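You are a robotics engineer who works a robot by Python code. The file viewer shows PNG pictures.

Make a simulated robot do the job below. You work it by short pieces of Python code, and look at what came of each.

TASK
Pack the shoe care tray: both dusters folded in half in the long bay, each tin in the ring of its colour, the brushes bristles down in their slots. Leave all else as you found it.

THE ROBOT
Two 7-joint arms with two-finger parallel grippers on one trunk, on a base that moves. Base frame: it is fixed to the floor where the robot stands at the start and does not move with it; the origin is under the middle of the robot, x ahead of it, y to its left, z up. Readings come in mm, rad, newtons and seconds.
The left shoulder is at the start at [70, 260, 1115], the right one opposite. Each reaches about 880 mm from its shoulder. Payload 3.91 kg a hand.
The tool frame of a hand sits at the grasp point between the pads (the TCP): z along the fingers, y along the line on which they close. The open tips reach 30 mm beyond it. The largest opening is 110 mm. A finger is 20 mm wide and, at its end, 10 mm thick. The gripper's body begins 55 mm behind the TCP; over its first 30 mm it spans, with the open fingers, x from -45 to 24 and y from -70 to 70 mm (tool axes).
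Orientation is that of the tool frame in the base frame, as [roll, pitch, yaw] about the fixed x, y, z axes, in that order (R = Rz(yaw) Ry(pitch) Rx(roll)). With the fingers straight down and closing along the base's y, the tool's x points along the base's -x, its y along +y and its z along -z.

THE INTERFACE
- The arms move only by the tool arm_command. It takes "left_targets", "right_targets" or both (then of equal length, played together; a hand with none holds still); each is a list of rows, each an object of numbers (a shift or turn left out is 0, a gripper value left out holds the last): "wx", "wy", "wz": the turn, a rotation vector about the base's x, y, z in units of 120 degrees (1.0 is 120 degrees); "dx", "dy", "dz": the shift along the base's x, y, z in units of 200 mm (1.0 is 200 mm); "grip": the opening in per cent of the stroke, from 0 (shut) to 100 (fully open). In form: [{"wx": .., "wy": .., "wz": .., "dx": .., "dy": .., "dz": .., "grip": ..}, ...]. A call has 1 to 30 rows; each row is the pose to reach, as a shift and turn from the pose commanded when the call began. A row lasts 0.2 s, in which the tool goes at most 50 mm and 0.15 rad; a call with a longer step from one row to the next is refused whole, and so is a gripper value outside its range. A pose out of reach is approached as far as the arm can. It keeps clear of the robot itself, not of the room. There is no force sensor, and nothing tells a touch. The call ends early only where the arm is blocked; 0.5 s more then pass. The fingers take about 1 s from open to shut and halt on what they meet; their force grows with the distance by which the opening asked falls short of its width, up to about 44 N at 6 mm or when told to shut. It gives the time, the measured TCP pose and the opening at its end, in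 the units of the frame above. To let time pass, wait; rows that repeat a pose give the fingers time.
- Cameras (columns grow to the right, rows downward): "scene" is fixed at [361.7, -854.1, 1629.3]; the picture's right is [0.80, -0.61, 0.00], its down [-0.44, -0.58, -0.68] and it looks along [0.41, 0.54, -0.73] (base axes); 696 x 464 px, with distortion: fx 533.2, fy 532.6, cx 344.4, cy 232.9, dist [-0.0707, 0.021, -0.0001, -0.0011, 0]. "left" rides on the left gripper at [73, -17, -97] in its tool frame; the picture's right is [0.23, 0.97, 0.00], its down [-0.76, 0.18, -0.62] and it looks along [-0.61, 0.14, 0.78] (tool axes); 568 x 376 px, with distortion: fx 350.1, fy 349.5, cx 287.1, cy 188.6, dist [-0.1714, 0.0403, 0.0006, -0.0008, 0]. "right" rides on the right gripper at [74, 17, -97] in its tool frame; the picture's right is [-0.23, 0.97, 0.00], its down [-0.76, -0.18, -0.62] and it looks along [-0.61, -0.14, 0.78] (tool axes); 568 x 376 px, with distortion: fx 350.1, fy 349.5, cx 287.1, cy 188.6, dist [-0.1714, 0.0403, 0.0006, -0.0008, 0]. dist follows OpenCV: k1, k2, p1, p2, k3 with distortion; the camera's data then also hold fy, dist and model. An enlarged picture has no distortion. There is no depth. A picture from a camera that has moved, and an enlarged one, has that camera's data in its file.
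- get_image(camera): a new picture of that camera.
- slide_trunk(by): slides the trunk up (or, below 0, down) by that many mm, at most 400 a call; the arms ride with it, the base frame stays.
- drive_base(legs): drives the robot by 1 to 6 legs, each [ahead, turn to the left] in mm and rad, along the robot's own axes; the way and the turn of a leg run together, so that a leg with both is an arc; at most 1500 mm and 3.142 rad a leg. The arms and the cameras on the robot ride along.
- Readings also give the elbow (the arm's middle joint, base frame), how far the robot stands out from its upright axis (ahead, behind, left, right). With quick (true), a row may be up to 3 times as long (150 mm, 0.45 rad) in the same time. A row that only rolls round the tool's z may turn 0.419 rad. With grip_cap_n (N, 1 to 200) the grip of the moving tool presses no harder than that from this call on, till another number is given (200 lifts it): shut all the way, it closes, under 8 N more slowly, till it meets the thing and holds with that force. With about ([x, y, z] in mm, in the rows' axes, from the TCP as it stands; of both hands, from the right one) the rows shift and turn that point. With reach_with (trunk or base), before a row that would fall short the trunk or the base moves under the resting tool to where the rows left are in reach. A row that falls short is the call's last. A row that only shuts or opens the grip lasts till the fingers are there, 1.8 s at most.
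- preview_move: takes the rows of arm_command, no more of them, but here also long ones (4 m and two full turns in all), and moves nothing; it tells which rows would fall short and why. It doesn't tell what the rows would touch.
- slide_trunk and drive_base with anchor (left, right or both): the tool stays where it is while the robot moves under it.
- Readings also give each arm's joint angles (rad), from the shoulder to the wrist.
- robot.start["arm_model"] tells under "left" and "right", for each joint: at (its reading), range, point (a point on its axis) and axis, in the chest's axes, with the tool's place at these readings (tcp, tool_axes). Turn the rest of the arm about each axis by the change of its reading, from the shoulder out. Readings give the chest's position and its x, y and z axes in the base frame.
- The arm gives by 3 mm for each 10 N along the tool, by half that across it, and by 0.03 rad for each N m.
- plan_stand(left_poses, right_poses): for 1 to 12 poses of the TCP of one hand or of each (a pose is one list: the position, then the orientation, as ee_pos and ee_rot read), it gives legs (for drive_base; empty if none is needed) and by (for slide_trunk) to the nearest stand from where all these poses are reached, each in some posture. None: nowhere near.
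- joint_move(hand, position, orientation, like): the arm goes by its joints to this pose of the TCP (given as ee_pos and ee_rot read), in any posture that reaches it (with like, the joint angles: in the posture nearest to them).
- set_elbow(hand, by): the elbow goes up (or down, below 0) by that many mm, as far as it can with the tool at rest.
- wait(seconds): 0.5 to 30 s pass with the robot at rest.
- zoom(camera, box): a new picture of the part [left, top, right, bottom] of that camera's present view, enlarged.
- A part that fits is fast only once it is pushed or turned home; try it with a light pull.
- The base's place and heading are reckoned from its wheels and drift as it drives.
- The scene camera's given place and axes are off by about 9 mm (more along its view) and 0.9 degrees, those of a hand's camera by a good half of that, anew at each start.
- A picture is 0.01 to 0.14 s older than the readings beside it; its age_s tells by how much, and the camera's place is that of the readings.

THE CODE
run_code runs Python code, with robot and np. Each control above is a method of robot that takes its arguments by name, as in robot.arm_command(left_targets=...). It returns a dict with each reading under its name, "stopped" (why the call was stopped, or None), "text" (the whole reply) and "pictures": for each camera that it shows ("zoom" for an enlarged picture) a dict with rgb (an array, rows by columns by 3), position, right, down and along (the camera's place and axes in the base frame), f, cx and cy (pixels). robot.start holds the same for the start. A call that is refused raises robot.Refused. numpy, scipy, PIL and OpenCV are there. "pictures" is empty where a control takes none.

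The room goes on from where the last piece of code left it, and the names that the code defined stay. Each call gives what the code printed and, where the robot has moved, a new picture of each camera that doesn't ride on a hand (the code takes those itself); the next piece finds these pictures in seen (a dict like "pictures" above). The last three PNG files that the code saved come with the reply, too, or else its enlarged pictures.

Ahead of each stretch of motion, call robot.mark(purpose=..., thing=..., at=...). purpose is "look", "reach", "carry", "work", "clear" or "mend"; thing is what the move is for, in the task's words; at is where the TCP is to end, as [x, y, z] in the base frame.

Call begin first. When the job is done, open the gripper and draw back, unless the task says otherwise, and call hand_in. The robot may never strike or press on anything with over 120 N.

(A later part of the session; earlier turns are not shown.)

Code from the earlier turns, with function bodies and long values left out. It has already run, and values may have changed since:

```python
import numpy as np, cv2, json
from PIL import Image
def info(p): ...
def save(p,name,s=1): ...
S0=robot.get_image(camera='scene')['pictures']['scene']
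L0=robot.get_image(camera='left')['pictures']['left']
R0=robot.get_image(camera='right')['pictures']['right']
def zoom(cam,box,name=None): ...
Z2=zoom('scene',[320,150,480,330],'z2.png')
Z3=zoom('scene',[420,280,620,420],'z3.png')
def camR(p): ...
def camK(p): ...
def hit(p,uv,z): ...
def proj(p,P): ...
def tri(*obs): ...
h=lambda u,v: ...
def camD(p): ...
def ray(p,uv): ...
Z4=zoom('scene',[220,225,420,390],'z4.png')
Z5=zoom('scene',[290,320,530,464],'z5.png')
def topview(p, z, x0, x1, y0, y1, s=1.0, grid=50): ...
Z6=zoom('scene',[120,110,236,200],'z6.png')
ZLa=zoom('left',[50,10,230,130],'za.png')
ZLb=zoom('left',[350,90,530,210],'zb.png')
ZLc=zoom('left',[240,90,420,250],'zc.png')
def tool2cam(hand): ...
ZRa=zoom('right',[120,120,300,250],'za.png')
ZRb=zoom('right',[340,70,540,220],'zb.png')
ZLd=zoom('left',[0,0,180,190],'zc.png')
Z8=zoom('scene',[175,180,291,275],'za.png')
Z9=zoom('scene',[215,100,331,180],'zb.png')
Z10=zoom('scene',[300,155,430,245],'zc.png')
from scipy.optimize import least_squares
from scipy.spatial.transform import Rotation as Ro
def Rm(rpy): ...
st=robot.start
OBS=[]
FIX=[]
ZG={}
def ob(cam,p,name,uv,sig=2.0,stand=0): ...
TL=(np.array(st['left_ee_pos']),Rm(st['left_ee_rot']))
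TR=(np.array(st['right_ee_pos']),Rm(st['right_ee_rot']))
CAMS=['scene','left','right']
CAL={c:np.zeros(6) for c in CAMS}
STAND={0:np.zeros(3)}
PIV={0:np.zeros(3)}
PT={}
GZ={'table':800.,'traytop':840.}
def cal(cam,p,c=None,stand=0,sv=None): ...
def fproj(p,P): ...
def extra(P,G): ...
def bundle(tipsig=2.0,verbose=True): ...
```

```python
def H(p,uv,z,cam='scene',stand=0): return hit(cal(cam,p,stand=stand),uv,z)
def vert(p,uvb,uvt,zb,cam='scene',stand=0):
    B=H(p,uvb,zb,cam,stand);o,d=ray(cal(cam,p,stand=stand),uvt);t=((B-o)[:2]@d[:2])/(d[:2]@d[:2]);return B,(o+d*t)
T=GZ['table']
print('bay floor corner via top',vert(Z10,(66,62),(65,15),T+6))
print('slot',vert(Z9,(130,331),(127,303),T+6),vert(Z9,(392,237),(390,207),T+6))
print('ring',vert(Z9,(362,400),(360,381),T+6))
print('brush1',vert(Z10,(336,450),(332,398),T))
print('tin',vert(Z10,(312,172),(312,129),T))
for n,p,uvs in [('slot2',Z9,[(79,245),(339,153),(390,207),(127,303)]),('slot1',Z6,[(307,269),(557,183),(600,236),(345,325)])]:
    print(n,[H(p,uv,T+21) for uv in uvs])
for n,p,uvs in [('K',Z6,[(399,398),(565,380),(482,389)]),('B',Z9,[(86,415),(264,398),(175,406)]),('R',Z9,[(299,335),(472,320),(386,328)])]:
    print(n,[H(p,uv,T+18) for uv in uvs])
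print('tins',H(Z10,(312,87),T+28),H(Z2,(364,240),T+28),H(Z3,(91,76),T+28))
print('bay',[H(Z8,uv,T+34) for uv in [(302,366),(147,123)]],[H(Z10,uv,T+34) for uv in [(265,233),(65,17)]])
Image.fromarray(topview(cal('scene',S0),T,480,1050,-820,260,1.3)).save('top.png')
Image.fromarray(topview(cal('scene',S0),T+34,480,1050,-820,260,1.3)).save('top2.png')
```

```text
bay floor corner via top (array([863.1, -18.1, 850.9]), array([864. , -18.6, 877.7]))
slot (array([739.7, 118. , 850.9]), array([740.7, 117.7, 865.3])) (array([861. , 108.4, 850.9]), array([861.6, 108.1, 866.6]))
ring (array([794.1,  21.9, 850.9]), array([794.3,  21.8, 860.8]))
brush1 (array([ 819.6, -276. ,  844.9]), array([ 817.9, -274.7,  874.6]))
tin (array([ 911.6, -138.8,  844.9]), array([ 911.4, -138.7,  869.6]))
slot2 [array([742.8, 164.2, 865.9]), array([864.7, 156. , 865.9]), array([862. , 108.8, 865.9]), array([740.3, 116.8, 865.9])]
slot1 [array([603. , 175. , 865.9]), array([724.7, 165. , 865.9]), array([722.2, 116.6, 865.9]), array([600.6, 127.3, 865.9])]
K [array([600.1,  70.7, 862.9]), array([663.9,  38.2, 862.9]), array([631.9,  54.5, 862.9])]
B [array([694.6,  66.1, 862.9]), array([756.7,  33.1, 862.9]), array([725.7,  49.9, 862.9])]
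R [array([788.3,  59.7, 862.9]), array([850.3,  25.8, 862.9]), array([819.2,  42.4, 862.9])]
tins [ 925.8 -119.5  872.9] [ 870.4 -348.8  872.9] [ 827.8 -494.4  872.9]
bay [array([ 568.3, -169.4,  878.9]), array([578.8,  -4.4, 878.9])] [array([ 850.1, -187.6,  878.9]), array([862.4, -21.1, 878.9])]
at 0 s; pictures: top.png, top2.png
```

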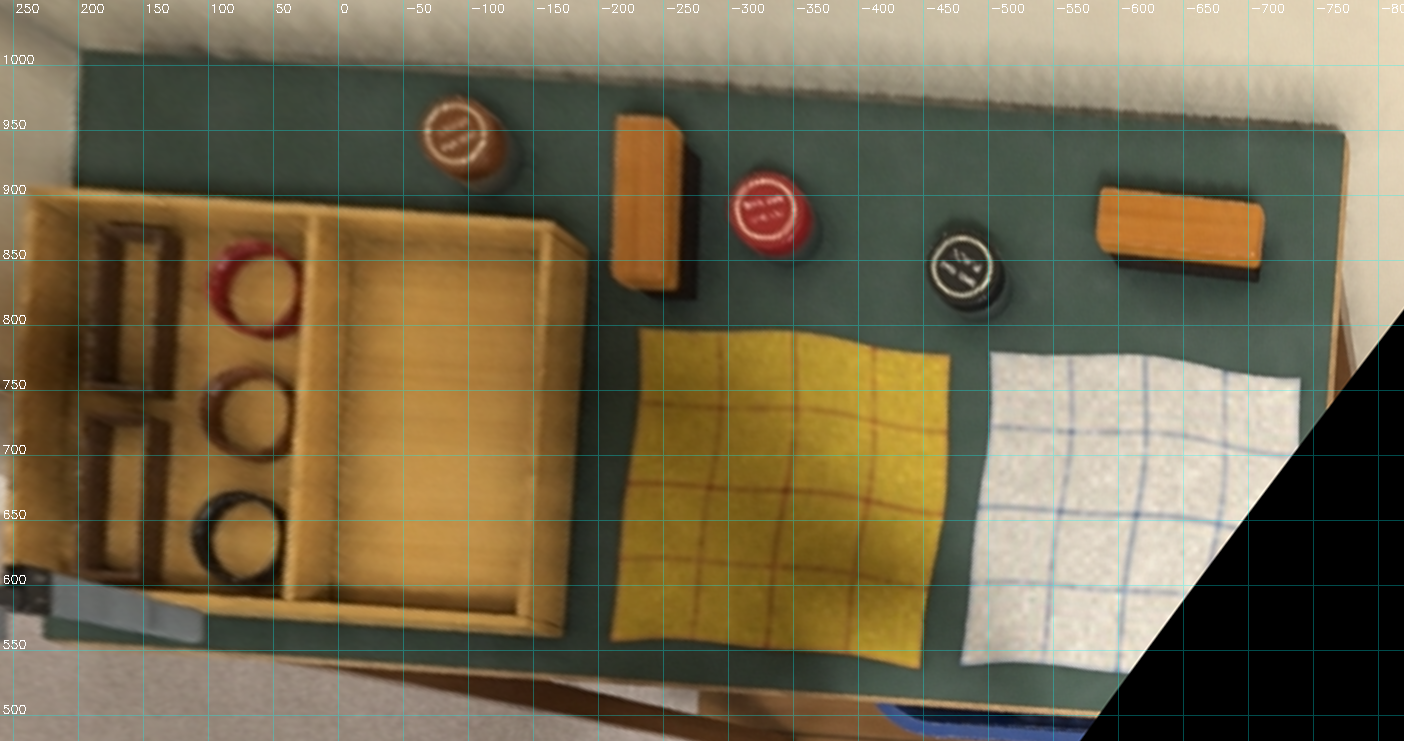

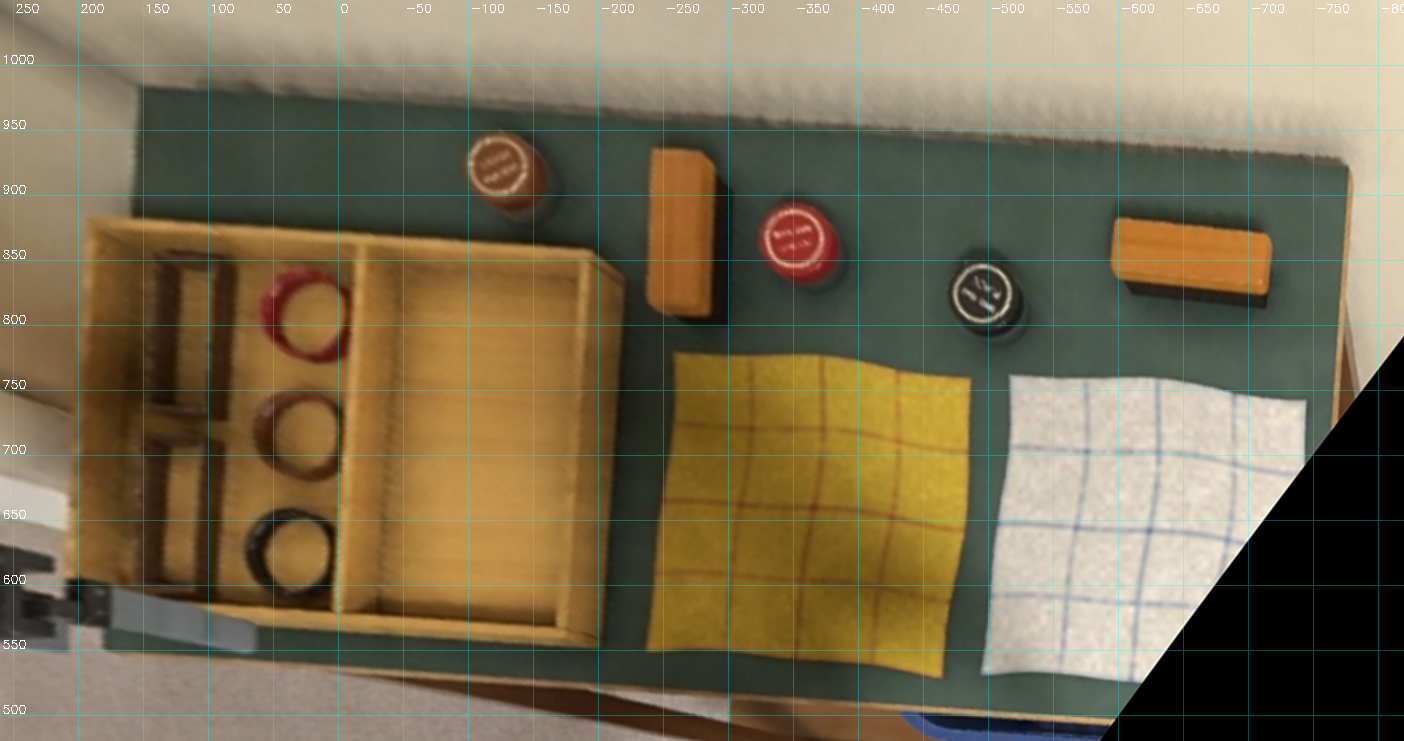

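```python
AM=robot.start['arm_model']
def fk(hand,q):
    m=AM[hand];R=np.eye(3);t=np.zeros(3);pts=[];axs=[]
    for i in range(7):
        p=R@np.array(m['point'][i])+t;a=R@np.array(m['axis'][i]);a/=np.linalg.norm(a);pts.append(p);axs.append(a)
        Q=Ro.from_rotvec(a*(q[i]-m['at'][i])).as_matrix();R=Q@R;t=Q@(t-p)+p
    return R@np.array(m['tcp'])+t,R@np.array(m['tool_axes']).T,np.array(pts),np.array(axs)
def ik(hand,P,R,q0,it=80,marg=0.05):
    lo,hi=np.array(AM[hand]['range']).T;lo=lo+marg;hi=hi-marg;q=np.clip(np.array(q0,float),lo,hi)
    for _ in range(it):
        p,Rc,pts,axs=fk(hand,q);e=np.r_[(P-p)/300,Ro.from_matrix(R@Rc.T).as_rotvec()]
        if np.linalg.norm(e)<5e-4: break
        J=np.r_[np.cross(axs,p-pts).T/300,axs.T];free=np.ones(7,bool)
        for k in range(3):
            Jf=J*free;dq=Jf.T@np.linalg.solve(Jf@Jf.T+2e-3*np.eye(6),e)
            bad=((q<=lo+1e-9)&(dq<0))|((q>=hi-1e-9)&(dq>0))
            if not bad.any():break
            free&=~bad
        q=np.clip(q+dq*min(1,0.3/max(1e-9,np.abs(dq).max())),lo,hi)
    return q,np.linalg.norm(e[:3])*300,np.linalg.norm(e[3:])
def Rz(a): return Ro.from_rotvec([0,0,a]).as_matrix()
def Rx(a): return Ro.from_rotvec([a,0,0]).as_matrix()
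def Ry(a): return Ro.from_rotvec([0,a,0]).as_matrix()
RD=np.diag([-1.,1,-1])
def rpy(R): return Ro.from_matrix(R).as_euler('xyz').tolist()
for hd in ('left','right'):
    p,R,pts,axs=fk(hd,np.array([0,0,0,0,0,0,0.]));print(hd,p,R.round(2).tolist());print(pts);print(axs)
# reach map of the left hand, fingers down, chest frame
for z in (-300,-240,-190,-120):
    row=[]
    for y in (400,260,100,0,-100,-200,-300):
        q=np.array(AM['left']['at']);ok=[]
        for x in range(300,820,20):
            q2,e,er=ik('left',np.array([x,y,z]),RD,q)
            if e<1 and er<0.01: ok.append(x);q=q2
        row.append((y,ok[0] if ok else None,ok[-1] if ok else None))
    print(z,row)
print('basket',[H(R0,h(u,v),z,'right') for z in (250,350) for u,v in [(640,95),(800,62),(940,62)]])
print('basket tri',tri((cal('left',L0),h(500,20)),(cal('right',R0),h(955,80))),tri((cal('scene',S0),h(528,760)),(cal('right',R0),h(945,65))))
print('legs',H(R0,h(505,50),0,'right'),H(S0,h(452,720),0))
print('base rim',[H(S0,h(u,v),z) for z in (200,300,400) for u,v in [(310,900),(250,805),(130,783),(0,828)]])
```

```text
left [  70.   260.2 -878. ] [[-1.0, 0.0, 0.0], [0.0, 1.0, -0.0], [-0.0, -0.0, -1.0]]
[[  69.8  188.1    0. ]
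 [  69.8  260.4   -0. ]
 [  69.9  260.4 -113.6]
 [ 100.9  260.4 -378.4]
 [  70.   260.3 -610.5]
 [  70.   260.3 -688. ]
 [  70.   260.3 -743. ]]
[[ 0. -1.  0.]
 [ 1. -0.  0.]
 [-0.  0.  1.]
 [-0. -1.  0.]
 [ 1. -0.  0.]
 [-0. -1.  0.]
 [-0.  0.  1.]]
right [  69.8 -259.9 -877.8] [[-1.0, -0.0, 0.0], [-0.0, 1.0, -0.0], [-0.0, -0.0, -1.0]]
[[  69.8 -187.5    0.1]
 [  69.8 -259.9    0.2]
 [  69.8 -259.9 -113.3]
 [ 100.9 -259.9 -378.1]
 [  69.8 -260.  -610.3]
 [  69.9 -259.9 -687.8]
 [  69.9 -259.9 -742.8]]
[[ 0. -1.  0.]
 [-1. -0. -0.]
 [ 0. -0. -1.]
 [-0. -1.  0.]
 [-1. -0. -0.]
 [-0. -1.  0.]
 [ 0. -0. -1.]]
-300 [(400, 320, 680), (260, 460, 700), (100, 520, 680), (0, 540, 640), (-100, 520, 520), (-200, None, None), (-300, None, None)]
-240 [(400, 340, 680), (260, 460, 700), (100, 540, 680), (0, 540, 640), (-100, 520, 540), (-200, None, None), (-300, None, None)]
-190 [(400, 340, 680), (260, 480, 700), (100, 540, 680), (0, 540, 640), (-100, 520, 520), (-200, None, None), (-300, None, None)]
-120 [(400, 340, 660), (260, 460, 680), (100, 540, 660), (0, 540, 640), (-100, 520, 520), (-200, None, None), (-300, None, None)]
basket [array([ 561.5, -514.1,  250. ]), array([ 559. , -304.5,  250. ]), array([ 589.4, -116.7,  250. ]), array([ 531.7, -516.1,  350. ]), array([ 529.5, -329.5,  350. ]), array([ 556.6, -162.2,  350. ])]
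basket tri (array([635.6, -90.1, 236.4]), [13.513047489460831, 13.513047489460998]) (array([618.7, -74.1, 186.2]), [5.839266654739245, 5.8392666547389025])
legs [ 515.1 -705.4    0. ] [585.8 176.3   0. ]
base rim [array([269.8, -84. , 200. ]), array([253.4,  98.7, 200. ]), array([118.3, 237.1, 200. ]), array([-61.3, 276.7, 200. ]), array([ 276.6, -136.9,  300. ]), array([261.3,  33. , 300. ]), array([135.6, 161.8, 300. ]), array([-31.5, 198.7, 300. ]), array([ 283.3, -189.9,  400. ]), array([269.2, -32.7, 400. ]), array([152.9,  86.5, 400. ]), array([ -1.7, 120.6, 400. ])]
at 0 s; pictures: none, as the robot has not moved
```

```python
import time
rng=np.random.default_rng(0)
def seeds(hand,n):
    lo,hi=np.array(AM[hand]['range']).T;return [lo+(hi-lo)*rng.random(7) for _ in range(n)]
def allik(hand,P,R,n=12,extra=[]):
    out=[]
    for s in list(extra)+seeds(hand,n):
        q,e,er=ik(hand,np.array(P,float),R,s,it=50)
        if e<1 and er<0.01: out.append(q)
    return out
t0=time.time()
np.set_printoptions(precision=2,suppress=True)
for z in (-350,-240):
  for y in (260,100,-50,-200):
    row=[]
    for x in (300,400,500,600,700):
        s=allik('left',[x,y,z],RD,8)
        row.append((x,len(s)))
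    print(z,y,row,round(time.time()-t0,1))
for s in allik('left',[500,100,-300],RD,20): print(s,fk('left',s)[2][3].round(0))
```

```text
-350 260 [(300, 0), (400, 0), (500, 1), (600, 3), (700, 1)] 1.1
-350 100 [(300, 1), (400, 1), (500, 0), (600, 1), (700, 1)] 2.1
-350 -50 [(300, 0), (400, 1), (500, 2), (600, 0), (700, 0)] 3.1
-350 -200 [(300, 0), (400, 0), (500, 0), (600, 0), (700, 0)] 4.4
-240 260 [(300, 0), (400, 0), (500, 2), (600, 2), (700, 2)] 5.3
-240 100 [(300, 0), (400, 1), (500, 0), (600, 0), (700, 0)] 6.3
-240 -50 [(300, 2), (400, 1), (500, 0), (600, 1), (700, 0)] 7.2
-240 -200 [(300, 0), (400, 0), (500, 0), (600, 0), (700, 0)] 8.2
at 0 s; pictures: none, as the robot has not moved
```

```python
def manifold(hand,P,R,n7=72,marg=0.03):
    sg=1 if hand=='left' else -1
    lo,hi=np.array(AM[hand]['range']).T;S=np.array([69.8,260.2*sg,0]);W6=np.array(P,float)-190*R[:,2]
    Rh=R@RD  # rotation from zero pose
    q7=np.linspace(lo[6]+marg,hi[6]-marg,n7)[:,None];q6=np.linspace(lo[5]+marg,hi[5]-marg,81)[None,:]
    s=Rh.T@(S-W6)   # in last link frame
    def f(q7,q6):
        a=sg*q7;x=np.cos(a)*s[0]-np.sin(a)*s[1];y=np.sin(a)*s[0]+np.cos(a)*s[1];z=s[2]
        b=-q6;x2=np.cos(b)*x+np.sin(b)*z;z2=-np.sin(b)*x+np.cos(b)*z-77.5;y2=y+0*x2
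        d2=x2**2+y2**2+z2**2;L1=np.hypot(378.3,31);L2=np.hypot(232.2,31)
        c=(d2-L1**2-L2**2)/(2*L1*L2);ok=np.abs(c)<=1
        q4=np.arccos(np.clip(c,-1,1))+np.arctan2(31,378.3)+np.arctan2(31,232.2)
        sx=31+np.cos(q4)*(-31)+np.sin(q4)*378.3;sz=232.2+np.sin(q4)*31+np.cos(q4)*378.3
        return np.where(ok,x2-sx,np.nan),q4,y2,z2,sz
    F=f(q7,q6)[0];i,j=np.nonzero(F[:,:-1]*F[:,1:]<0);out=[]
    if not len(i): return np.zeros((0,7))
    A=q6[0,j];B=q6[0,j+1];Q7=q7[i,0];fa=F[i,j]
    for _ in range(12):
        M=(A+B)/2;fm=f(Q7,M)[0];same=fm*fa>0;A=np.where(same,M,A);B=np.where(same,B,M)
    Q6=(A+B)/2;_,Q4,y2,z2,sz=f(Q7,Q6);Q5=sg*np.arctan2(y2*np.sign(sz),z2*np.sign(sz))
    rv=lambda ax,a:Ro.from_rotvec(np.outer(a,ax))
    Rs=Ro.from_matrix(Rh)*(rv([0,-1,0],Q4)*rv([sg,0,0],Q5)*rv([0,-1,0],Q6)*rv([0,0,sg],Q7)).inv()
    E=Rs.as_euler('YXZ');w=lambda a:(a+np.pi)%(2*np.pi)-np.pi
    res=[]
    for e in (E,np.c_[w(E[:,0]+np.pi),w(np.pi-E[:,1]),w(E[:,2]+np.pi)]):
        Q=np.c_[-e[:,0],sg*e[:,1],sg*e[:,2],Q4,Q5,Q6,Q7];res.append(Q[((Q>lo+marg*.9)&(Q<hi-marg*.9)).all(1)])
    return np.concatenate(res)
print([ (hd,fk(hd,np.zeros(7))[3].round(0).tolist()) for hd in ('left','right')])
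M=manifold('left',[526.5,-22.5,-75.7],RD);print(len(M))
for q in M: print(q,fk('left',q)[0].round(0),fk('left',q)[2][3].round(0))
M=manifold('right',[364.2,-548,-55.7],RD);print(len(M))
for q in M: print(q,fk('right',q)[0].round(0),fk('right',q)[2][3].round(0))
for z in (-550,-450,-350,-240,-120):
    print('z',z, 'x=200..760')
    for y in range(600,-401,-100):
        print('%5d'%y,' '.join('%2d'%len(manifold('left',[x,y,z],RD)) for x in range(200,761,40)))
```

```text
[('left', [[0.0, -1.0, 0.0], [1.0, -0.0, 0.0], [-0.0, 0.0, 1.0], [-0.0, -1.0, 0.0], [1.0, -0.0, 0.0], [-0.0, -1.0, 0.0], [-0.0, 0.0, 1.0]]), ('right', [[0.0, -1.0, 0.0], [-1.0, -0.0, -0.0], [0.0, -0.0, -1.0], [-0.0, -1.0, 0.0], [-1.0, -0.0, -0.0], [-0.0, -1.0, 0.0], [0.0, -0.0, -1.0]])]
4
[ 2.38 -0.2  -2.32  1.44 -0.7   0.89 -2.97] [527. -22. -75.] [338. 163. 251.]
[ 2.42 -0.23 -2.4   1.46 -0.55  0.91 -2.89] [527. -22. -75.] [328. 155. 258.]
[ 2.45 -0.26 -2.49  1.48 -0.4   0.93 -2.8 ] [527. -22. -75.] [318. 146. 264.]
[ 2.16 -0.13 -1.9   1.29 -1.34  0.67  2.97] [527. -22. -75.] [385. 183. 197.]
6
[2.82 0.25 2.37 1.98 0.07 0.76 2.39] [ 364. -548.  -55.] [ 203. -374.  337.]
[2.7  0.15 2.18 1.97 0.38 0.75 2.47] [ 364. -548.  -55.] [ 244. -341.  327.]
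[2.55 0.07 1.98 1.96 0.71 0.72 2.55] [ 364. -548.  -55.] [ 289. -316.  305.]
[2.36 0.03 1.74 1.94 1.06 0.66 2.64] [ 364. -548.  -55.] [ 338. -301.  266.]
[-0.07  2.24  0.06  1.92 -1.29  0.61  2.05] [ 364. -548.  -55.] [ 117. -556.  233.]
[-0.08  2.45 -0.21  1.95 -0.9   0.69  2.13] [ 364. -548.  -55.] [ 122. -505.  285.]
z -550 x=200..760
  600 37 38 40 43 51 61 60 61 27  0  0  0  0  0  0
  500 26 28 30 30 35 41 49 63 63 49 10  0  0  0  0
  400 15 22 23 24 28 33 40 49 64 63 45  4  0  0  0
  300 12 13 17 20 23 26 31 37 51 64 62 17  0  0  0
  200 11 13 15 19 22 26 30 35 46 51 62 16  0  0  0
  100 15 17 18 19 22 27 32 40 48 44 31  0  0  0  0
    0 20 22 24 25 28 33 40 41 39 22  0  0  0  0  0
 -100 24 27 28 32 36 34 26 12  0  0  0  0  0  0  0
 -200  8  0  0  0  0  0  0  0  0  0  0  0  0  0  0
 -300  0  0  0  0  0  0  0  0  0  0  0  0  0  0  0
 -400  0  0  0  0  0  0  0  0  0  0  0  0  0  0  0
z -450 x=200..760
  600 11 10 10  8 16 20 29 40 60 39 12  0  0  0  0
  500  2  2  4  5  6  6 10 20 33 46 61 18  0  0  0
  400  3  0  2  2  4  4  5  8 21 35 50 49 14  0  0
  300  5  0  1  1  1  2  4  5 14 25 43 62 23  0  0
  200  7  1  0  0  0  1  3  4 12 23 36 62 21  0  0
  100  1  0  1  2  2  1  1  7 17 31 43 36 11  0  0
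    0  0  1  1  2  3  3  9 16 27 37 29 10  0  0  0
 -100  0  0  1  4 10 12 17  8  0  0  0  0  0  0  0
 -200  0  0  0  0  0  0  0  0  0  0  0  0  0  0  0
 -300  0  0  0  0  0  0  0  0  0  0  0  0  0  0  0
 -400  0  0  0  0  0  0  0  0  0  0  0  0  0  0  0
z -350 x=200..760
  600  9 10 10 11 13 13 15 12  9 42 33 10  0  0  0
  500  4  0  0  4  5  7  8  7  5  8 19 42 15  0  0
  400  0  0  4  0  0  3  4  2  5  7 11 25 35  9  0
  300  0  0  0  0  0  0  1  2  3  5  9 13 49 17  0
  200  0  0  0  1  0  0  0  1  3  4  5  8 47 16  0
  100  0  0  1  0  1  2  2  1  2  4  6 24 31  4  0
    0  0  0  0  1  2  3  4  3  2  4 19 23  7  0  0
 -100  0  0  0  1  1  2  2  0  3  0  0  0  0  0  0
 -200  0  0  0  0  0  0  0  0  0  0  0  0  0  0  0
 -300  0  0  0  0  0  0  0  0  0  0  0  0  0  0  0
 -400  0  0  0  0  0  0  0  0  0  0  0  0  0  0  0
z -240 x=200..760
  600  2  5  7  9  9 12 12 14 15 14 11 19  0  0  0
  500  0  5  1  1  3  4  8  8  8  9  8 12 21  0  0
  400  0  0  0  2  1  1  3  4  4  6  7 10 12 18  0
  300  0  0  0  0  0  0  0  1  3  4  7 10 11 23  0
  200  0  0  0  0  1  0  0  0  2  4  4  6 11 22  0
  100  0  0  0  1  0  0  1  1  0  2  4  6 12 16  0
    0  1  0  0  1  2  3  4  4  2  3  5  8 12  0  0
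 -100  0  0  0  1  2  3  4  2  1  0  0  0  0  0  0
 -200  0  0  0  0  0  0  0  0  0  0  0  0  0  0  0
 -300  0  0  0  0  0  0  0  0  0  0  0  0  0  0  0
 -400  0  0  0  0  0  0  0  0  0  0  0  0  0  0  0
z -120 x=200..760
  600  2  3  4  7 10 11 11 11 11 11  5  0  0  0  0
  500  0  3  0  1  3  5  7  8  7  7  8  7  0  0  0
  400  0  0  0  1  1  1  3  4  4  5  7  7  0  2  0
  300  0  0  0  0  0  0  0  2  2  4  6  7  7  0  0
  200  0  0  0  0  1  0  0  0  2  3  4  7  6  0  0
  100  0  0  0  2  0  2  3  1  0  2  4  6  0  3  0
    0  2  1  0  1  2  3  4  4  3  3  5  4  1  0  0
 -100  1  2  3  3  4  5  5  4  2  0  0  0  0  0  0
 -200  0  0  0  0  0  0  0  0  0  0  0  0  0  0  0
 -300  0  0  0  0  0  0  0  0  0  0  0  0  0  0  0
 -400  0  0  0  0  0  0  0  0  0  0  0  0  0  0  0
at 0 s; pictures: none, as the robot has not moved
```

```python
ZLe=zoom('left',[300,0,568,300],'za.png');Z11=zoom('scene',[100,0,340,170],'zb.png')
print('frame foot',[H(L0,h(u,v),0,'left') for u,v in [(730,72),(745,75),(705,125),(783,52),(805,0)]])
for cam,p,a,b in [('left',L0,(1020,365),(1130,500)),('scene',S0,(283,5),(352,285)),('scene',S0,(370,5),(427,260)),('scene',S0,(610,5),(620,200)),('scene',S0,(312,5),(378,278))]:
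    for uv in (a,b):
        o,d=ray(cal(cam,p),h(*uv));print(cam,uv,o,round(np.degrees(np.arctan2(d[1],d[0])),2),d)
```

```text
frame foot [array([690.92, 263.68,   0.  ]), array([688.96, 288.82,   0.  ]), array([785.61, 253.49,   0.  ]), array([637.26, 334.81,   0.  ]), array([552.15, 338.28,   0.  ])]
left (1020, 365) [ 454.1   -43.31 1137.96] 61.24 [ 0.37  0.67 -0.65]
left (1130, 500) [ 454.1   -43.31 1137.96] 62.16 [ 0.41  0.78 -0.48]
scene (283, 5) [ 366.73 -843.14 1634.28] 75.06 [ 0.24  0.9  -0.36]
scene (352, 285) [ 366.73 -843.14 1634.28] 75.5 [ 0.21  0.8  -0.57]
scene (370, 5) [ 366.73 -843.14 1634.28] 70.81 [ 0.31  0.88 -0.37]
scene (427, 260) [ 366.73 -843.14 1634.28] 70.7 [ 0.27  0.78 -0.56]
scene (610, 5) [ 366.73 -843.14 1634.28] 58.3 [ 0.49  0.79 -0.38]
scene (620, 200) [ 366.73 -843.14 1634.28] 58.4 [ 0.44  0.72 -0.53]
scene (312, 5) [ 366.73 -843.14 1634.28] 73.67 [ 0.26  0.89 -0.36]
scene (378, 278) [ 366.73 -843.14 1634.28] 73.87 [ 0.23  0.79 -0.57]
at 0 s; pictures: za.png, zb.png
```

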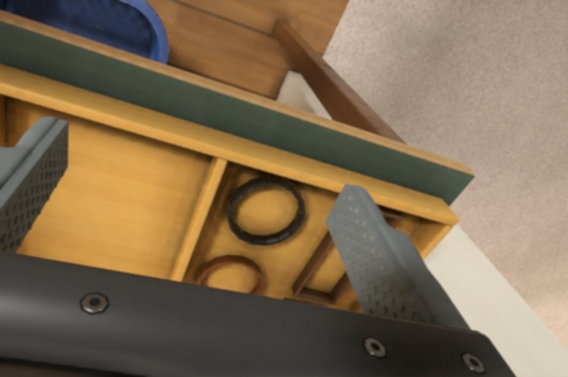

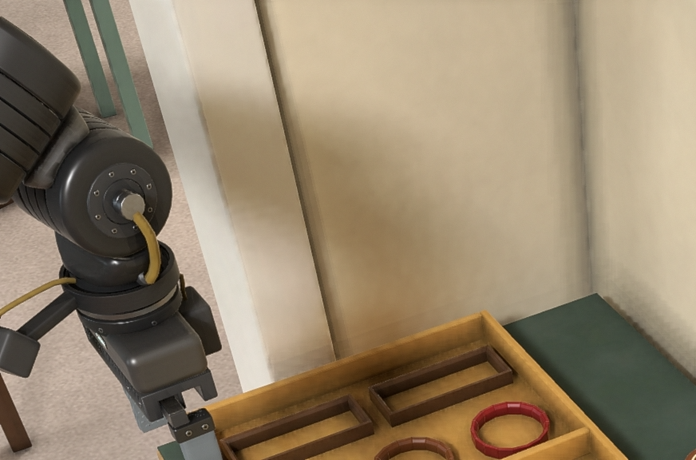

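```python
for hd,P in [('left',[570,80,-480]),('right',[400,-40,-480]),('right',[400,-40,-400])]:
    M=manifold(hd,P,RD,n7=48);print(hd,P)
    for q in M[np.argsort(M[:,4])][::2]: print('  ',q,fk(hd,q)[2][3].round(0))
def margin(hd,P,R,nat=True):
    M=manifold(hd,P,R,n7=90,marg=0.01)
    if nat and len(M): M=M[(M[:,1]<1.6)&(M[:,0]<1.9)]
    if not len(M): return -1
    lo,hi=np.array(AM[hd]['range']).T;lo=lo.copy();lo[3]=0.25
    return np.minimum(M-lo,hi-M)[:,:6].min(1).max()
for pitch in (0,20):
  for z in (-550,-480,-400,-330):
    print('pitch',pitch,'z',z,'  x=280..760')
    for y in (500,400,300,200,100,50,0,-50,-100,-150):
        print('%5d'%y,' '.join('%4d'%(100*m) if m>=0 else '   .' for m in [margin('left',[x,y,z],Ry(np.radians(-pitch))@RD) for x in range(280,761,40)]))
```

```text
left [570, 80, -480]
   [ 0.78 -0.1  -0.29  0.77 -1.44 -1.44  1.71] [ 356.  214. -245.]
   [ 0.74 -0.13 -0.17  0.82 -1.37 -1.55  1.58] [ 344.  206. -257.]
   [ 0.69 -0.15 -0.1   0.88 -1.28 -1.63  1.45] [ 332.  199. -267.]
   [ 0.66 -0.17 -0.07  0.94 -1.17 -1.67  1.33] [ 322.  194. -276.]
   [ 0.62 -0.18 -0.06  1.   -1.05 -1.7   1.2 ] [ 312.  190. -284.]
   [ 0.59 -0.19 -0.07  1.05 -0.91 -1.71  1.07] [ 303.  188. -291.]
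   [ 0.57 -0.19 -0.1   1.09 -0.77 -1.72  0.95] [ 295.  186. -296.]
   [ 0.55 -0.19 -0.13  1.13 -0.62 -1.73  0.82] [ 289.  186. -301.]
   [ 0.52 -0.18 -0.22  1.18 -0.29 -1.73  0.57] [ 280.  186. -307.]
   [ 0.51 -0.17 -0.31  1.19  0.04 -1.73  0.32] [ 278.  185. -309.]
   [ 0.53 -0.17 -0.4   1.17  0.37 -1.73  0.06] [ 281.  183. -306.]
   [ 0.56 -0.19 -0.47  1.11  0.69 -1.72 -0.19] [ 288.  176. -299.]
   [ 0.6  -0.22 -0.5   1.03  0.98 -1.71 -0.44] [ 298.  164. -288.]
   [ 0.64 -0.27 -0.47  0.91  1.22 -1.65 -0.7 ] [ 309.  146. -272.]
   [ 0.69 -0.35 -0.3   0.8   1.4  -1.51 -0.95] [ 318.  121. -252.]
right [400, -40, -480]
   [ 1.47 -0.07 -2.31  1.7  -0.86 -0.19 -2.97] [ 442. -210.  -58.]
   [ 0.1  -0.21 -0.35  1.73 -0.48 -1.94  0.82] [ 134. -170. -363.]
   [ 0.15 -0.09 -0.6   1.75  0.04 -1.92  0.57] [ 151. -210. -367.]
   [ 0.25  0.01 -0.85  1.73  0.55 -1.94  0.32] [ 184. -239. -361.]
right [400, -40, -400]
   [ 1.37  0.09 -1.81  1.83 -1.37 -0.26 -2.97] [ 440. -264.  -83.]
pitch 0 z -550   x=280..760
  500   74   70   65   63   63   62   61   56   20    .    .    .    .
  400   58   59   57   58   60   56   57   56   56    8    .    .    .
  300   50   49   53   50   56   56   55   54   55   35    .    .    .
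  200   44   45   45   45   48   51   52   51   46   33    .    .    .
  100   38   27   34   43   49   46   47   41   32    .    .    .    .
   50   38   31   28   43   42   41   37   30   21    .    .    .    .
    0   29   28   30   33   32   30   25   18    .    .    .    .    .
  -50   29   29   24   23   21   18   13    4    .    .    .    .    .
 -100   23   18   14   12    9    5    .    .    .    .    .    .    .
 -150   11    7    4    1    .    .    .    .    .    .    .    .    .
pitch 0 z -480   x=280..760
  500   52   60   56   56   51   51   49   48   48   23    .    .    .
  400   37   46   51   42   51   47   46   46   49   48    3    .    .
  300   28   37   41   42   43   45   48   49   46   48   33    .    .
  200   17    5   12   34   45   42   45   45   46   43   31    .    .
  100   33   34   38   10   34   45   43   42   38   29    .    .    .
   50   31   34   37   27   24   41   39   35   26   20    .    .    .
    0   22   26   30   27   21   32   28   21   16    .    .    .    .
  -50   16   19   22   15   23   20   15   10    4    .    .    .    .
 -100   10   12   15   11    9    6    2    .    .    .    .    .    .
 -150   11    8    4    .    .    .    .    .    .    .    .    .    .
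pitch 0 z -400   x=280..760
  500   20   41   39   40   42   35   43   43   39   38    9    .    .
  400    8    .   22   24   41   40   41   42   40   40   39    .    .
  300    5    .   25   29   26   36   42   39   41   39   37   20    .
  200    6    .    2    .   28   40   39   39   42   39   37   17    .
  100    .   29   28   32   18   19   38   40   39   33   25    .    .
   50   18   28   30   33   36   13   41   38   32   20   16    .    .
    0   19   22   26   29   31   22   30   27   17   12    .    .    .
  -50    6   16   20   22   19   13   19   12    5    1    .    .    .
 -100    2    6    9   10    4    9    3    .    .    .    .    .    .
 -150    .    .    .    0    .    .    .    .    .    .    .    .    .
pitch 0 z -330   x=280..760
  500   23   12   26   35   38   36   28   40   35   32   31    .    .
  400    1    .   24   25   27   30   33   37   32   35   26   29    .
  300    .    .    .    .   37   25   34   35   36   33   31   30    .
  200    .    1    .    .    .   35   32   39   39   38   32   31    .
  100    3    .    .   33   38    .   28   42   40   33   23   19    .
   50   15    .   35   43   44   30   18   38   34   24   17    .    .
    0   14   15   25   33   34   29   17   28   21   10    8    .    .
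  -50    8   15   18   21   22   18   19   15    3    2    .    .    .
 -100    1    5    8   10   10    4    6    .    .    .    .    .    .
 -150    .    .    .    .    .    .    .    .    .    .    .    .    .
pitch 20 z -550   x=280..760
  500   66   74   81   88   98   94   91   83   65   40    .    .    .
  400   52   58   65   73   82   90   87   86   82   63   37    .    .
  300   42   48   57   65   75   78   78   79   78   70   50    .    .
  200   44   50   58   66   70   70   69   71   72   66   46    .    .
  100   49   52   57   60   65   64   62   61   56   47   28    .    .
   50   44   47   53   58   58   56   55   51   44   34    .    .    .
    0   40   45   51   52   48   46   43   38   31   19    .    .    .
  -50   39   44   44   41   37   34   30   25   16    .    .    .    .
 -100   35   34   31   29   25   22   17    9    .    .    .    .    .
 -150   21   20   18   15   12    7    .    .    .    .    .    .    .
pitch 20 z -480   x=280..760
  500   45   53   60   69   78   83   81   80   75   68   45    .    .
  400   28   35   44   52   62   73   70   72   72   73   65   38    .
  300   15   26   35   44   55   60   65   67   67   68   68   50    .
  200    .   27   35   42   45   53   54   59   59   64   64   45    .
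  100   28   31   33   35   38   41   49   53   55   52   45   28    .
   50   22   26   29   33   36   40   45   47   45   42   33    .    .
    0   19   23   27   31   36   40   36   37   36   29   19    .    .
  -50   18   23   27   32   36   31   28   27   23   15    .    .    .
 -100   19   24   29   28   25   21   18   15    9    .    .    .    .
 -150   21   20   18   16   13   10    6    .    .    .    .    .    .
pitch 20 z -400   x=280..760
  500    .   32   41   51   61   66   67   62   65   63   63   42    .
  400    6   13   22   32   43   53   57   56   63   62   63   62   32
  300    .    3   12   14   32   42   51   55   55   54   58   59   47
  200    .    5   13   13   15   22   44   50   49   51   56   57   40
  100    5    4    6   26   30   38   21   46   49   51   47   39   23
   50    .    .   12   21   31   37   25   36   42   41   36   28    .
    0    .    .    7   13   23   30   26   32   32   31   25   15    .
  -50    .    .    4    8   16   19   25   23   22   18   12    .    .
 -100    .    .    6   11   17   19   15   12   10    6    .    .    .
 -150    .    5   10   14   11    8    4    1    .    .    .    .    .
pitch 20 z -330   x=280..760
  500    .    .   17   22   32   38   47   55   52   53   53   55   15
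  400    .    .    6    .   24   44   44   45   47   49   52   55   55
  300    .    .    .    2    .   32   36   47   42   49   51   53   54
  200    .    .    .    9    .    .   16   44   45   45   46   48   45
  100    .    .   10    .    .   37   32   13   42   43   44   41   31
   50    .    .    .   21   23   36   34   19   39   41   37   30   20
    0    .    .    4   17   19   28   29   24   33   30   25   18    .
  -50    .    .    .    9   13   18   21   15   21   18   12    5    .
 -100    .    .    .    1    4    9   12   10    9    4    .    .    .
 -150    .    .    .    .    4    6    2    .    .    .    .    .    .
at 0 s; pictures: none, as the robot has not moved
```

```python
D=np.radians
PSI=D(-3.9)
def HR(yaw,pitch=0,roll=0,flip=False):
    # yaw: heading of the hand; pitch>0: fingers lean ahead; roll>0: fingers lean to the left
    R=Rz(D(yaw))@Ry(D(-pitch))@Rx(D(roll))
    return R@(Rz(np.pi) if flip else np.eye(3))@RD
def best(hd,P,R,B,zc,ret=False):
    Q=Rz(-D(B[2]));Pc=Q@(np.array(P,float)-[B[0],B[1],zc]);M=manifold(hd,Pc,Q@R,n7=60,marg=0.01)
    if len(M): M=M[(M[:,1]<1.6)&(M[:,0]<1.3)&(M[:,5]<-0.6)]
    if not len(M): return (-1,None) if ret else -1
    lo,hi=np.array(AM[hd]['range']).T;lo=lo.copy();lo[3]=0.25
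    m=np.minimum(M-lo,hi-M).min(1);i=m.argmax()
    return (m[i],M[i]) if ret else m[i]
ex=Rz(PSI)@[1,0,0];ey=Rz(PSI)@[0,1,0]
BAY0=np.array([709.2,-178.5,0])  # middle of the bay's right wall, inner face
def bay(u,v,z): return BAY0+ex*u+ey*v+np.array([0,0,z])
YC=H(Z4,(354,209),T+2);WC=H(Z5,(349,306),T+2);print(YC,WC)
def score_bay(B,zc,pl,pr):
    return [round(min(best('left',bay(-95,v,T+z),HR(-3.9,pl),B,zc),9),2) for v,z in [(-30,175),(20,150),(118,50),(125,120)]],[round(best('right',bay(95,v,T+z),HR(-3.9,pr,flip=True),B,zc),2) for v,z in [(-30,175),(20,150),(118,50),(125,120)]]
def score_pinch(C,B,zc):
    return [round(best('left',C*[1,1,0]+95*ey+[0,0,T+z],HR(-94),B,zc),2) for z in (28,100,175)],[round(best('right',C*[1,1,0]-95*ey+[0,0,T+z],HR(-94,flip=True),B,zc),2) for z in (28,100,175)]
f=lambda t:[[float(x) for x in r] for r in t]
for bx,by in [(200,-350),(240,-350),(200,-400),(240,-400),(240,-450)]:
  for zc in (1390,1425):
    print('B',bx,by,zc)
    for pl,pr in [(0,0),(12,12)]:
        r=max([(min(map(min,s)),hd,f(s)) for hd in range(20,48,4) for s in [score_bay((bx,by,hd),zc,pl,pr)]]);print('   bay',pl,pr,r[1:])
    r=max([(min(map(min,s)),hd,f(s)) for hd in range(-8,20,4) for s in [score_pinch(YC,(bx,by,hd),zc)]]);print('   yel',r[1:])
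    r=max([(min(map(min,s)),hd,f(s)) for hd in range(-36,-10,4) for s in [score_pinch(WC,(bx,by,hd),zc)]]);print('   whi',r[1:])
```

```text
[ 671.92 -346.4   846.95] [ 654.02 -615.43  846.95]
B 200 -350 1390
   bay 0 0 (44, [[-1.0, -1.0, 0.08, 0.04], [-1.0, -1.0, 0.45, 0.28]])
   bay 12 12 (32, [[0.06, 0.12, 0.26, 0.21], [0.03, 0.16, 0.25, 0.28]])
   yel (16, [[0.17, 0.13, -1.0], [0.18, -1.0, -1.0]])
   whi (-12, [[0.13, 0.09, -1.0], [0.24, 0.03, -1.0]])
B 200 -350 1425
   bay 0 0 (44, [[-1.0, -1.0, 0.08, 0.07], [-1.0, 0.06, 0.43, 0.43]])
   bay 12 12 (36, [[0.14, 0.17, 0.39, 0.18], [0.1, 0.22, 0.31, 0.37]])
   yel (16, [[0.21, 0.14, 0.02], [0.29, 0.06, -1.0]])
   whi (-12, [[0.12, 0.08, 0.06], [0.38, 0.13, -1.0]])
B 240 -350 1390
   bay 0 0 (44, [[-1.0, -1.0, 0.11, 0.09], [-1.0, -1.0, 0.41, 0.15]])
   bay 12 12 (44, [[0.07, 0.13, 0.27, 0.19], [-1.0, -1.0, 0.47, 0.22]])
   yel (16, [[0.19, 0.07, -1.0], [0.17, -1.0, -1.0]])
   whi (-12, [[0.1, 0.12, -1.0], [0.21, -1.0, -1.0]])
B 240 -350 1425
   bay 0 0 (44, [[0.01, 0.07, 0.18, 0.13], [-1.0, 0.01, 0.46, 0.29]])
   bay 12 12 (28, [[0.08, 0.16, 0.38, 0.25], [0.1, 0.23, 0.1, 0.19]])
   yel (16, [[0.21, 0.17, -1.0], [0.28, 0.05, -1.0]])
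   whi (-12, [[0.14, 0.1, 0.01], [0.32, 0.09, -1.0]])
B 200 -400 1390
   bay 0 0 (44, [[-1.0, 0.03, 0.13, 0.07], [-1.0, 0.03, 0.31, 0.37]])
   bay 12 12 (40, [[0.1, 0.15, 0.29, 0.16], [0.02, 0.15, 0.29, 0.35]])
   yel (16, [[0.19, 0.11, -1.0], [0.19, -1.0, -1.0]])
   whi (-12, [[0.17, 0.1, -1.0], [0.24, 0.02, -1.0]])
B 200 -400 1425
   bay 0 0 (44, [[-1.0, 0.02, 0.12, 0.13], [-1.0, 0.12, -1.0, 0.35]])
   bay 12 12 (44, [[0.06, 0.08, 0.29, 0.19], [0.08, 0.21, 0.32, 0.43]])
   yel (16, [[0.28, 0.21, -1.0], [0.3, 0.07, -1.0]])
   whi (-12, [[0.24, 0.18, -1.0], [0.36, 0.12, -1.0]])
B 240 -400 1390
   bay 0 0 (44, [[-1.0, -1.0, 0.15, 0.1], [-1.0, -1.0, 0.36, 0.34]])
   bay 12 12 (44, [[0.06, 0.13, 0.24, 0.19], [-1.0, 0.05, 0.44, 0.36]])
   yel (16, [[0.25, 0.05, -1.0], [0.17, -1.0, -1.0]])
   whi (-12, [[0.2, 0.06, -1.0], [0.2, -1.0, -1.0]])
B 240 -400 1425
   bay 0 0 (44, [[-1.0, 0.08, 0.22, 0.15], [-1.0, 0.07, 0.32, 0.36]])
   bay 12 12 (40, [[0.14, 0.21, 0.37, 0.21], [0.06, 0.18, 0.3, 0.34]])
   yel (16, [[0.25, 0.15, -1.0], [0.28, 0.05, -1.0]])
   whi (-12, [[0.2, 0.16, -1.0], [0.31, 0.08, -1.0]])
B 240 -450 1390
   bay 0 0 (44, [[-1.0, -1.0, 0.21, 0.13], [-1.0, 0.05, -1.0, 0.26]])
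   bay 12 12 (44, [[0.06, 0.13, 0.28, 0.19], [-1.0, 0.12, 0.27, 0.32]])
   yel (16, [[0.25, 0.03, -1.0], [0.19, -1.0, -1.0]])
   whi (-12, [[0.23, 0.01, -1.0], [0.2, -1.0, -1.0]])
B 240 -450 1425
   bay 0 0 (44, [[-1.0, 0.09, 0.26, 0.17], [-1.0, 0.15, -1.0, 0.2]])
   bay 12 12 (44, [[0.15, 0.2, 0.39, 0.17], [0.08, 0.21, -1.0, 0.3]])
   yel (16, [[0.28, 0.14, -1.0], [0.3, 0.07, -1.0]])
   whi (-12, [[0.27, 0.12, -1.0], [0.31, 0.08, -1.0]])
at 0 s; pictures: none, as the robot has not moved
```

```python
def score_bay(B,zc,pl,pr):
    K=[(-40,178,10),(15,150,8),(70,90,0),(118,50,-5),(130,130,0)]
    return [round(best('left',bay(-95,v,T+z),HR(-3.9,pl,r),B,zc),2) for v,z,r in K],[round(best('right',bay(95,v,T+z),HR(-3.9,pr,r,flip=True),B,zc),2) for v,z,r in K]
def score_pinch(C,B,zc):
    K=[(28,0),(100,8),(175,16)]
    return [round(best('left',C*[1,1,0]+95*ey+[0,0,T+z],HR(-94,0,r),B,zc),2) for z,r in K],[round(best('right',C*[1,1,0]-95*ey+[0,0,T+z],HR(-94,0,r,flip=True),B,zc),2) for z,r in K]
for bx,by in [(170,-350),(170,-390),(200,-350),(200,-390)]:
    zc=1425
    print('B',bx,by,zc)
    for pl,pr in [(12,12)]:
        for hd in (28,32,36,40,44): print('   bay',hd,f(score_bay((bx,by,hd),zc,pl,pr)))
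    for hd in (-4,4,12): print('   yel',hd,f(score_pinch(YC,(bx,by,hd),zc)))
    for hd in (-28,-20,-12): print('   whi',hd,f(score_pinch(WC,(bx,by,hd),zc)))
print('floor right',[H(R0,h(u,v),0,'right') for u,v in [(378,275),(370,310)]],[H(R0,h(u,v),z,'right') for z in (300,500) for u,v in [(335,155),(115,245),(225,295),(10,340)]])
ZRe=zoom('right',[0,0,260,330],'za.png')
```

```text
B 170 -350 1425
   bay 28 [[0.13, 0.22, 0.24, 0.36, 0.26], [0.28, 0.38, 0.27, -1.0, -1.0]]
   bay 32 [[0.15, 0.21, 0.25, 0.37, 0.19], [0.25, 0.38, 0.38, -1.0, 0.21]]
   bay 36 [[0.09, 0.15, 0.27, 0.36, 0.17], [0.22, 0.34, 0.48, -1.0, 0.34]]
   bay 40 [[0.03, 0.09, 0.22, 0.25, 0.2], [0.2, 0.31, 0.53, 0.09, 0.43]]
   bay 44 [[-1.0, 0.03, 0.13, 0.14, 0.2], [0.17, 0.28, 0.51, 0.4, 0.5]]
   yel -4 [[0.33, 0.25, 0.14], [0.31, 0.27, 0.15]]
   yel 4 [[0.31, 0.29, 0.18], [0.32, 0.23, 0.11]]
   yel 12 [[0.23, 0.2, 0.24], [0.32, 0.2, 0.07]]
   whi -28 [[0.32, 0.25, 0.09], [0.33, 0.32, 0.28]]
   whi -20 [[0.27, 0.24, 0.15], [0.44, 0.33, 0.23]]
   whi -12 [[0.1, 0.15, 0.2], [0.45, 0.28, 0.18]]
B 170 -390 1425
   bay 28 [[0.13, 0.23, 0.27, 0.39, 0.27], [0.31, 0.39, -1.0, -1.0, -1.0]]
   bay 32 [[0.16, 0.25, 0.27, 0.39, 0.21], [0.29, 0.4, 0.22, -1.0, -1.0]]
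   bay 36 [[0.15, 0.19, 0.27, 0.39, 0.2], [0.26, 0.41, 0.36, -1.0, -1.0]]
   bay 40 [[0.08, 0.12, 0.28, 0.28, 0.21], [0.23, 0.36, 0.46, -1.0, 0.31]]
   bay 44 [[0.02, 0.07, 0.18, 0.16, 0.23], [0.2, 0.32, 0.54, -1.0, 0.43]]
   yel -4 [[0.35, 0.24, 0.14], [0.28, 0.28, 0.16]]
   yel 4 [[0.34, 0.28, 0.18], [0.3, 0.24, 0.11]]
   yel 12 [[0.3, 0.24, 0.22], [0.33, 0.2, 0.07]]
   whi -28 [[0.31, 0.22, 0.06], [0.3, 0.28, 0.27]]
   whi -20 [[0.3, 0.26, 0.12], [0.41, 0.32, 0.22]]
   whi -12 [[0.21, 0.2, 0.18], [0.42, 0.27, 0.17]]
B 200 -350 1425
   bay 28 [[0.08, 0.18, 0.26, 0.33, 0.26], [0.24, 0.32, 0.31, -1.0, 0.14]]
   bay 32 [[0.11, 0.2, 0.22, 0.33, 0.26], [0.21, 0.33, 0.41, -1.0, 0.26]]
   bay 36 [[0.14, 0.22, 0.28, 0.34, 0.19], [0.19, 0.3, 0.46, 0.09, 0.36]]
   bay 40 [[0.09, 0.15, 0.28, 0.35, 0.13], [0.16, 0.27, 0.49, 0.36, 0.42]]
   bay 44 [[0.04, 0.09, 0.21, 0.25, 0.15], [0.14, 0.25, 0.44, 0.47, 0.44]]
   yel -4 [[0.33, 0.22, 0.11], [0.27, 0.24, 0.12]]
   yel 4 [[0.29, 0.26, 0.15], [0.32, 0.2, 0.08]]
   yel 12 [[0.26, 0.25, 0.19], [0.3, 0.18, 0.05]]
   whi -28 [[0.29, 0.22, 0.06], [0.39, 0.27, 0.24]]
   whi -20 [[0.25, 0.26, 0.11], [0.42, 0.29, 0.19]]
   whi -12 [[0.12, 0.14, 0.18], [0.38, 0.25, 0.15]]
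B 200 -390 1425
   bay 28 [[0.08, 0.19, 0.27, 0.34, 0.27], [0.28, 0.34, 0.17, -1.0, -1.0]]
   bay 32 [[0.11, 0.21, 0.23, 0.36, 0.27], [0.25, 0.35, 0.29, -1.0, -1.0]]
   bay 36 [[0.14, 0.24, 0.23, 0.36, 0.2], [0.22, 0.35, 0.39, -1.0, 0.24]]
   bay 40 [[0.15, 0.19, 0.28, 0.36, 0.15], [0.2, 0.31, 0.48, -1.0, 0.35]]
   bay 44 [[0.09, 0.13, 0.26, 0.28, 0.17], [0.17, 0.28, 0.51, 0.22, 0.44]]
   yel -4 [[0.32, 0.22, 0.11], [0.25, 0.25, 0.12]]
   yel 4 [[0.31, 0.25, 0.14], [0.31, 0.21, 0.08]]
   yel 12 [[0.29, 0.29, 0.18], [0.31, 0.18, 0.04]]
   whi -28 [[0.32, 0.19, 0.03], [0.35, 0.26, 0.23]]
   whi -20 [[0.27, 0.23, 0.08], [0.38, 0.28, 0.18]]
   whi -12 [[0.23, 0.23, 0.13], [0.36, 0.24, 0.14]]
floor right [array([  859.77, -1062.21,     0.  ]), array([  931.67, -1109.74,     0.  ])] [array([ 529.17, -912.91,  300.  ]), array([  563.19, -1299.5 ,   300.  ]), array([  686.8 , -1171.28,   300.  ]), array([  665.24, -1613.04,   300.  ]), array([ 473.77, -824.97,  500.  ]), array([  499.91, -1122.09,   500.  ]), array([  594.92, -1023.54,   500.  ]), array([  578.34, -1363.07,   500.  ])]
at 0 s; pictures: za.png
```

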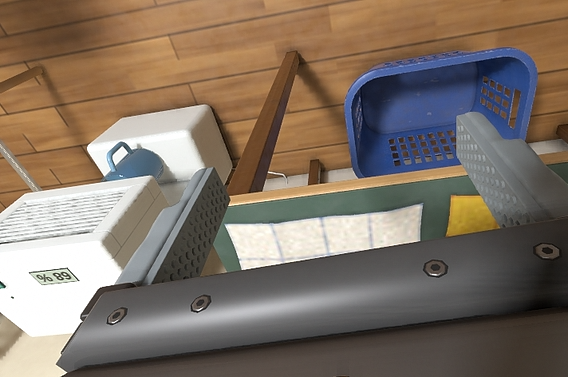

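```python
def fam(hd,P,R,B,zc):
    Q=Rz(-D(B[2]));Pc=Q@(np.array(P,float)-[B[0],B[1],zc]);M=manifold(hd,Pc,Q@R,n7=180,marg=0.01)
    lo,hi=np.array(AM[hd]['range']).T;lo=lo.copy();lo[3]=0.25
    out=[]
    for sel in (lambda M:(M[:,1]<1.57)&(M[:,0]>1.2),lambda M:(M[:,1]>1.57),lambda M:(M[:,1]<1.57)&(M[:,0]<=1.2)):
        N=M[sel(M)] if len(M) else M
        out.append(round(float(np.minimum(N-lo,hi-N).min(1).max()),2) if len(N) else -1)
    return out
for zc in (1115,1200):
  B=(215,-360)
  print('chest',zc,'(elbow-up, sideways, elbow-down)')
  for nm,C,hd in (('yel',YC,0),('whi',WC,-26)):
    for z in (28,175):
        print(nm,z,'L',fam('left',C*[1,1,0]+95*ey+[0,0,T+z],HR(-94),B+(hd,),zc),'R',fam('right',C*[1,1,0]-95*ey+[0,0,T+z],HR(-94),B+(hd,),zc),'Rflip',fam('right',C*[1,1,0]-95*ey+[0,0,T+z],HR(-94,flip=True),B+(hd,),zc))
  for v,z in [(-30,175),(118,50)]:
        print('bay',v,'L',fam('left',bay(-95,v,T+z),HR(-4),B+(38,),zc),'R',fam('right',bay(95,v,T+z),HR(-4),B+(38,),zc),'Rflip',fam('right',bay(95,v,T+z),HR(-4,flip=True),B+(38,),zc))
r=robot.preview_move(left_targets=[dict(dx=-0.2,dy=0.6,dz=-1.5,wz=-94/120)],right_targets=[dict(dx=0.5,dy=2.2,dz=-1.6,wz=86/120)]);print(r['text'])
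r=robot.preview_move(left_targets=[dict(dx=-0.2,dy=0.6,dz=-0.2,wz=-94/120)],right_targets=[dict(dx=0.5,dy=2.2,dz=-0.3,wz=-94/120)]);print(r['text']);print(r.keys())
```

```text
chest 1115 (elbow-up, sideways, elbow-down)
yel 28 L [0.4, -1, -1] R [0.45, -1, -1] Rflip [0.45, -1, -1]
yel 175 L [0.46, -1, -1] R [0.46, -1, -1] Rflip [0.46, -1, -1]
whi 28 L [0.42, -1, -1] R [0.42, -1, -1] Rflip [0.42, -1, -1]
whi 175 L [0.48, -1, -1] R [0.39, -1, -1] Rflip [0.39, -1, -1]
bay -30 L [0.11, -1, -1] R [0.2, -1, -1] Rflip [0.28, -1, -1]
bay 118 L [0.33, -1, -1] R [0.17, -1, -1] Rflip [0.32, -1, -1]
chest 1200 (elbow-up, sideways, elbow-down)
yel 28 L [0.41, -1, -1] R [0.42, -1, -1] Rflip [0.42, -1, -1]
yel 175 L [0.47, -1, -1] R [0.42, -1, -1] Rflip [0.42, -1, -1]
whi 28 L [0.41, -1, -1] R [0.4, -1, -1] Rflip [0.4, -1, -1]
whi 175 L [0.47, -1, -1] R [0.39, -1, -1] Rflip [0.4, -1, -1]
bay -30 L [0.1, -1, -1] R [0.24, -1, -1] Rflip [0.33, -1, -1]
bay 118 L [0.31, -1, -1] R [0.16, -1, -1] Rflip [0.35, -1, -1]
right hand would fall short: row 1 (row 1: joint 1, 2 at its end (1 is at the shoulder); short by 182.0 mm and 0.489 rad; another posture of the arm reaches the last pose; with reach_with the robot looks for a place from which the rows are in reach)
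right hand would fall short: row 1 (row 1: joint 7 at its end (1 is at the shoulder); short by 324.0 mm and 1.169 rad; the last pose is in reach with the trunk moved by 50.0 mm; with reach_with the robot looks for a place from which the rows are in reach)
dict_keys(['stopped', 'text', 'right hand would fall short', 'pictures'])
at 0 s; pictures: scene
```

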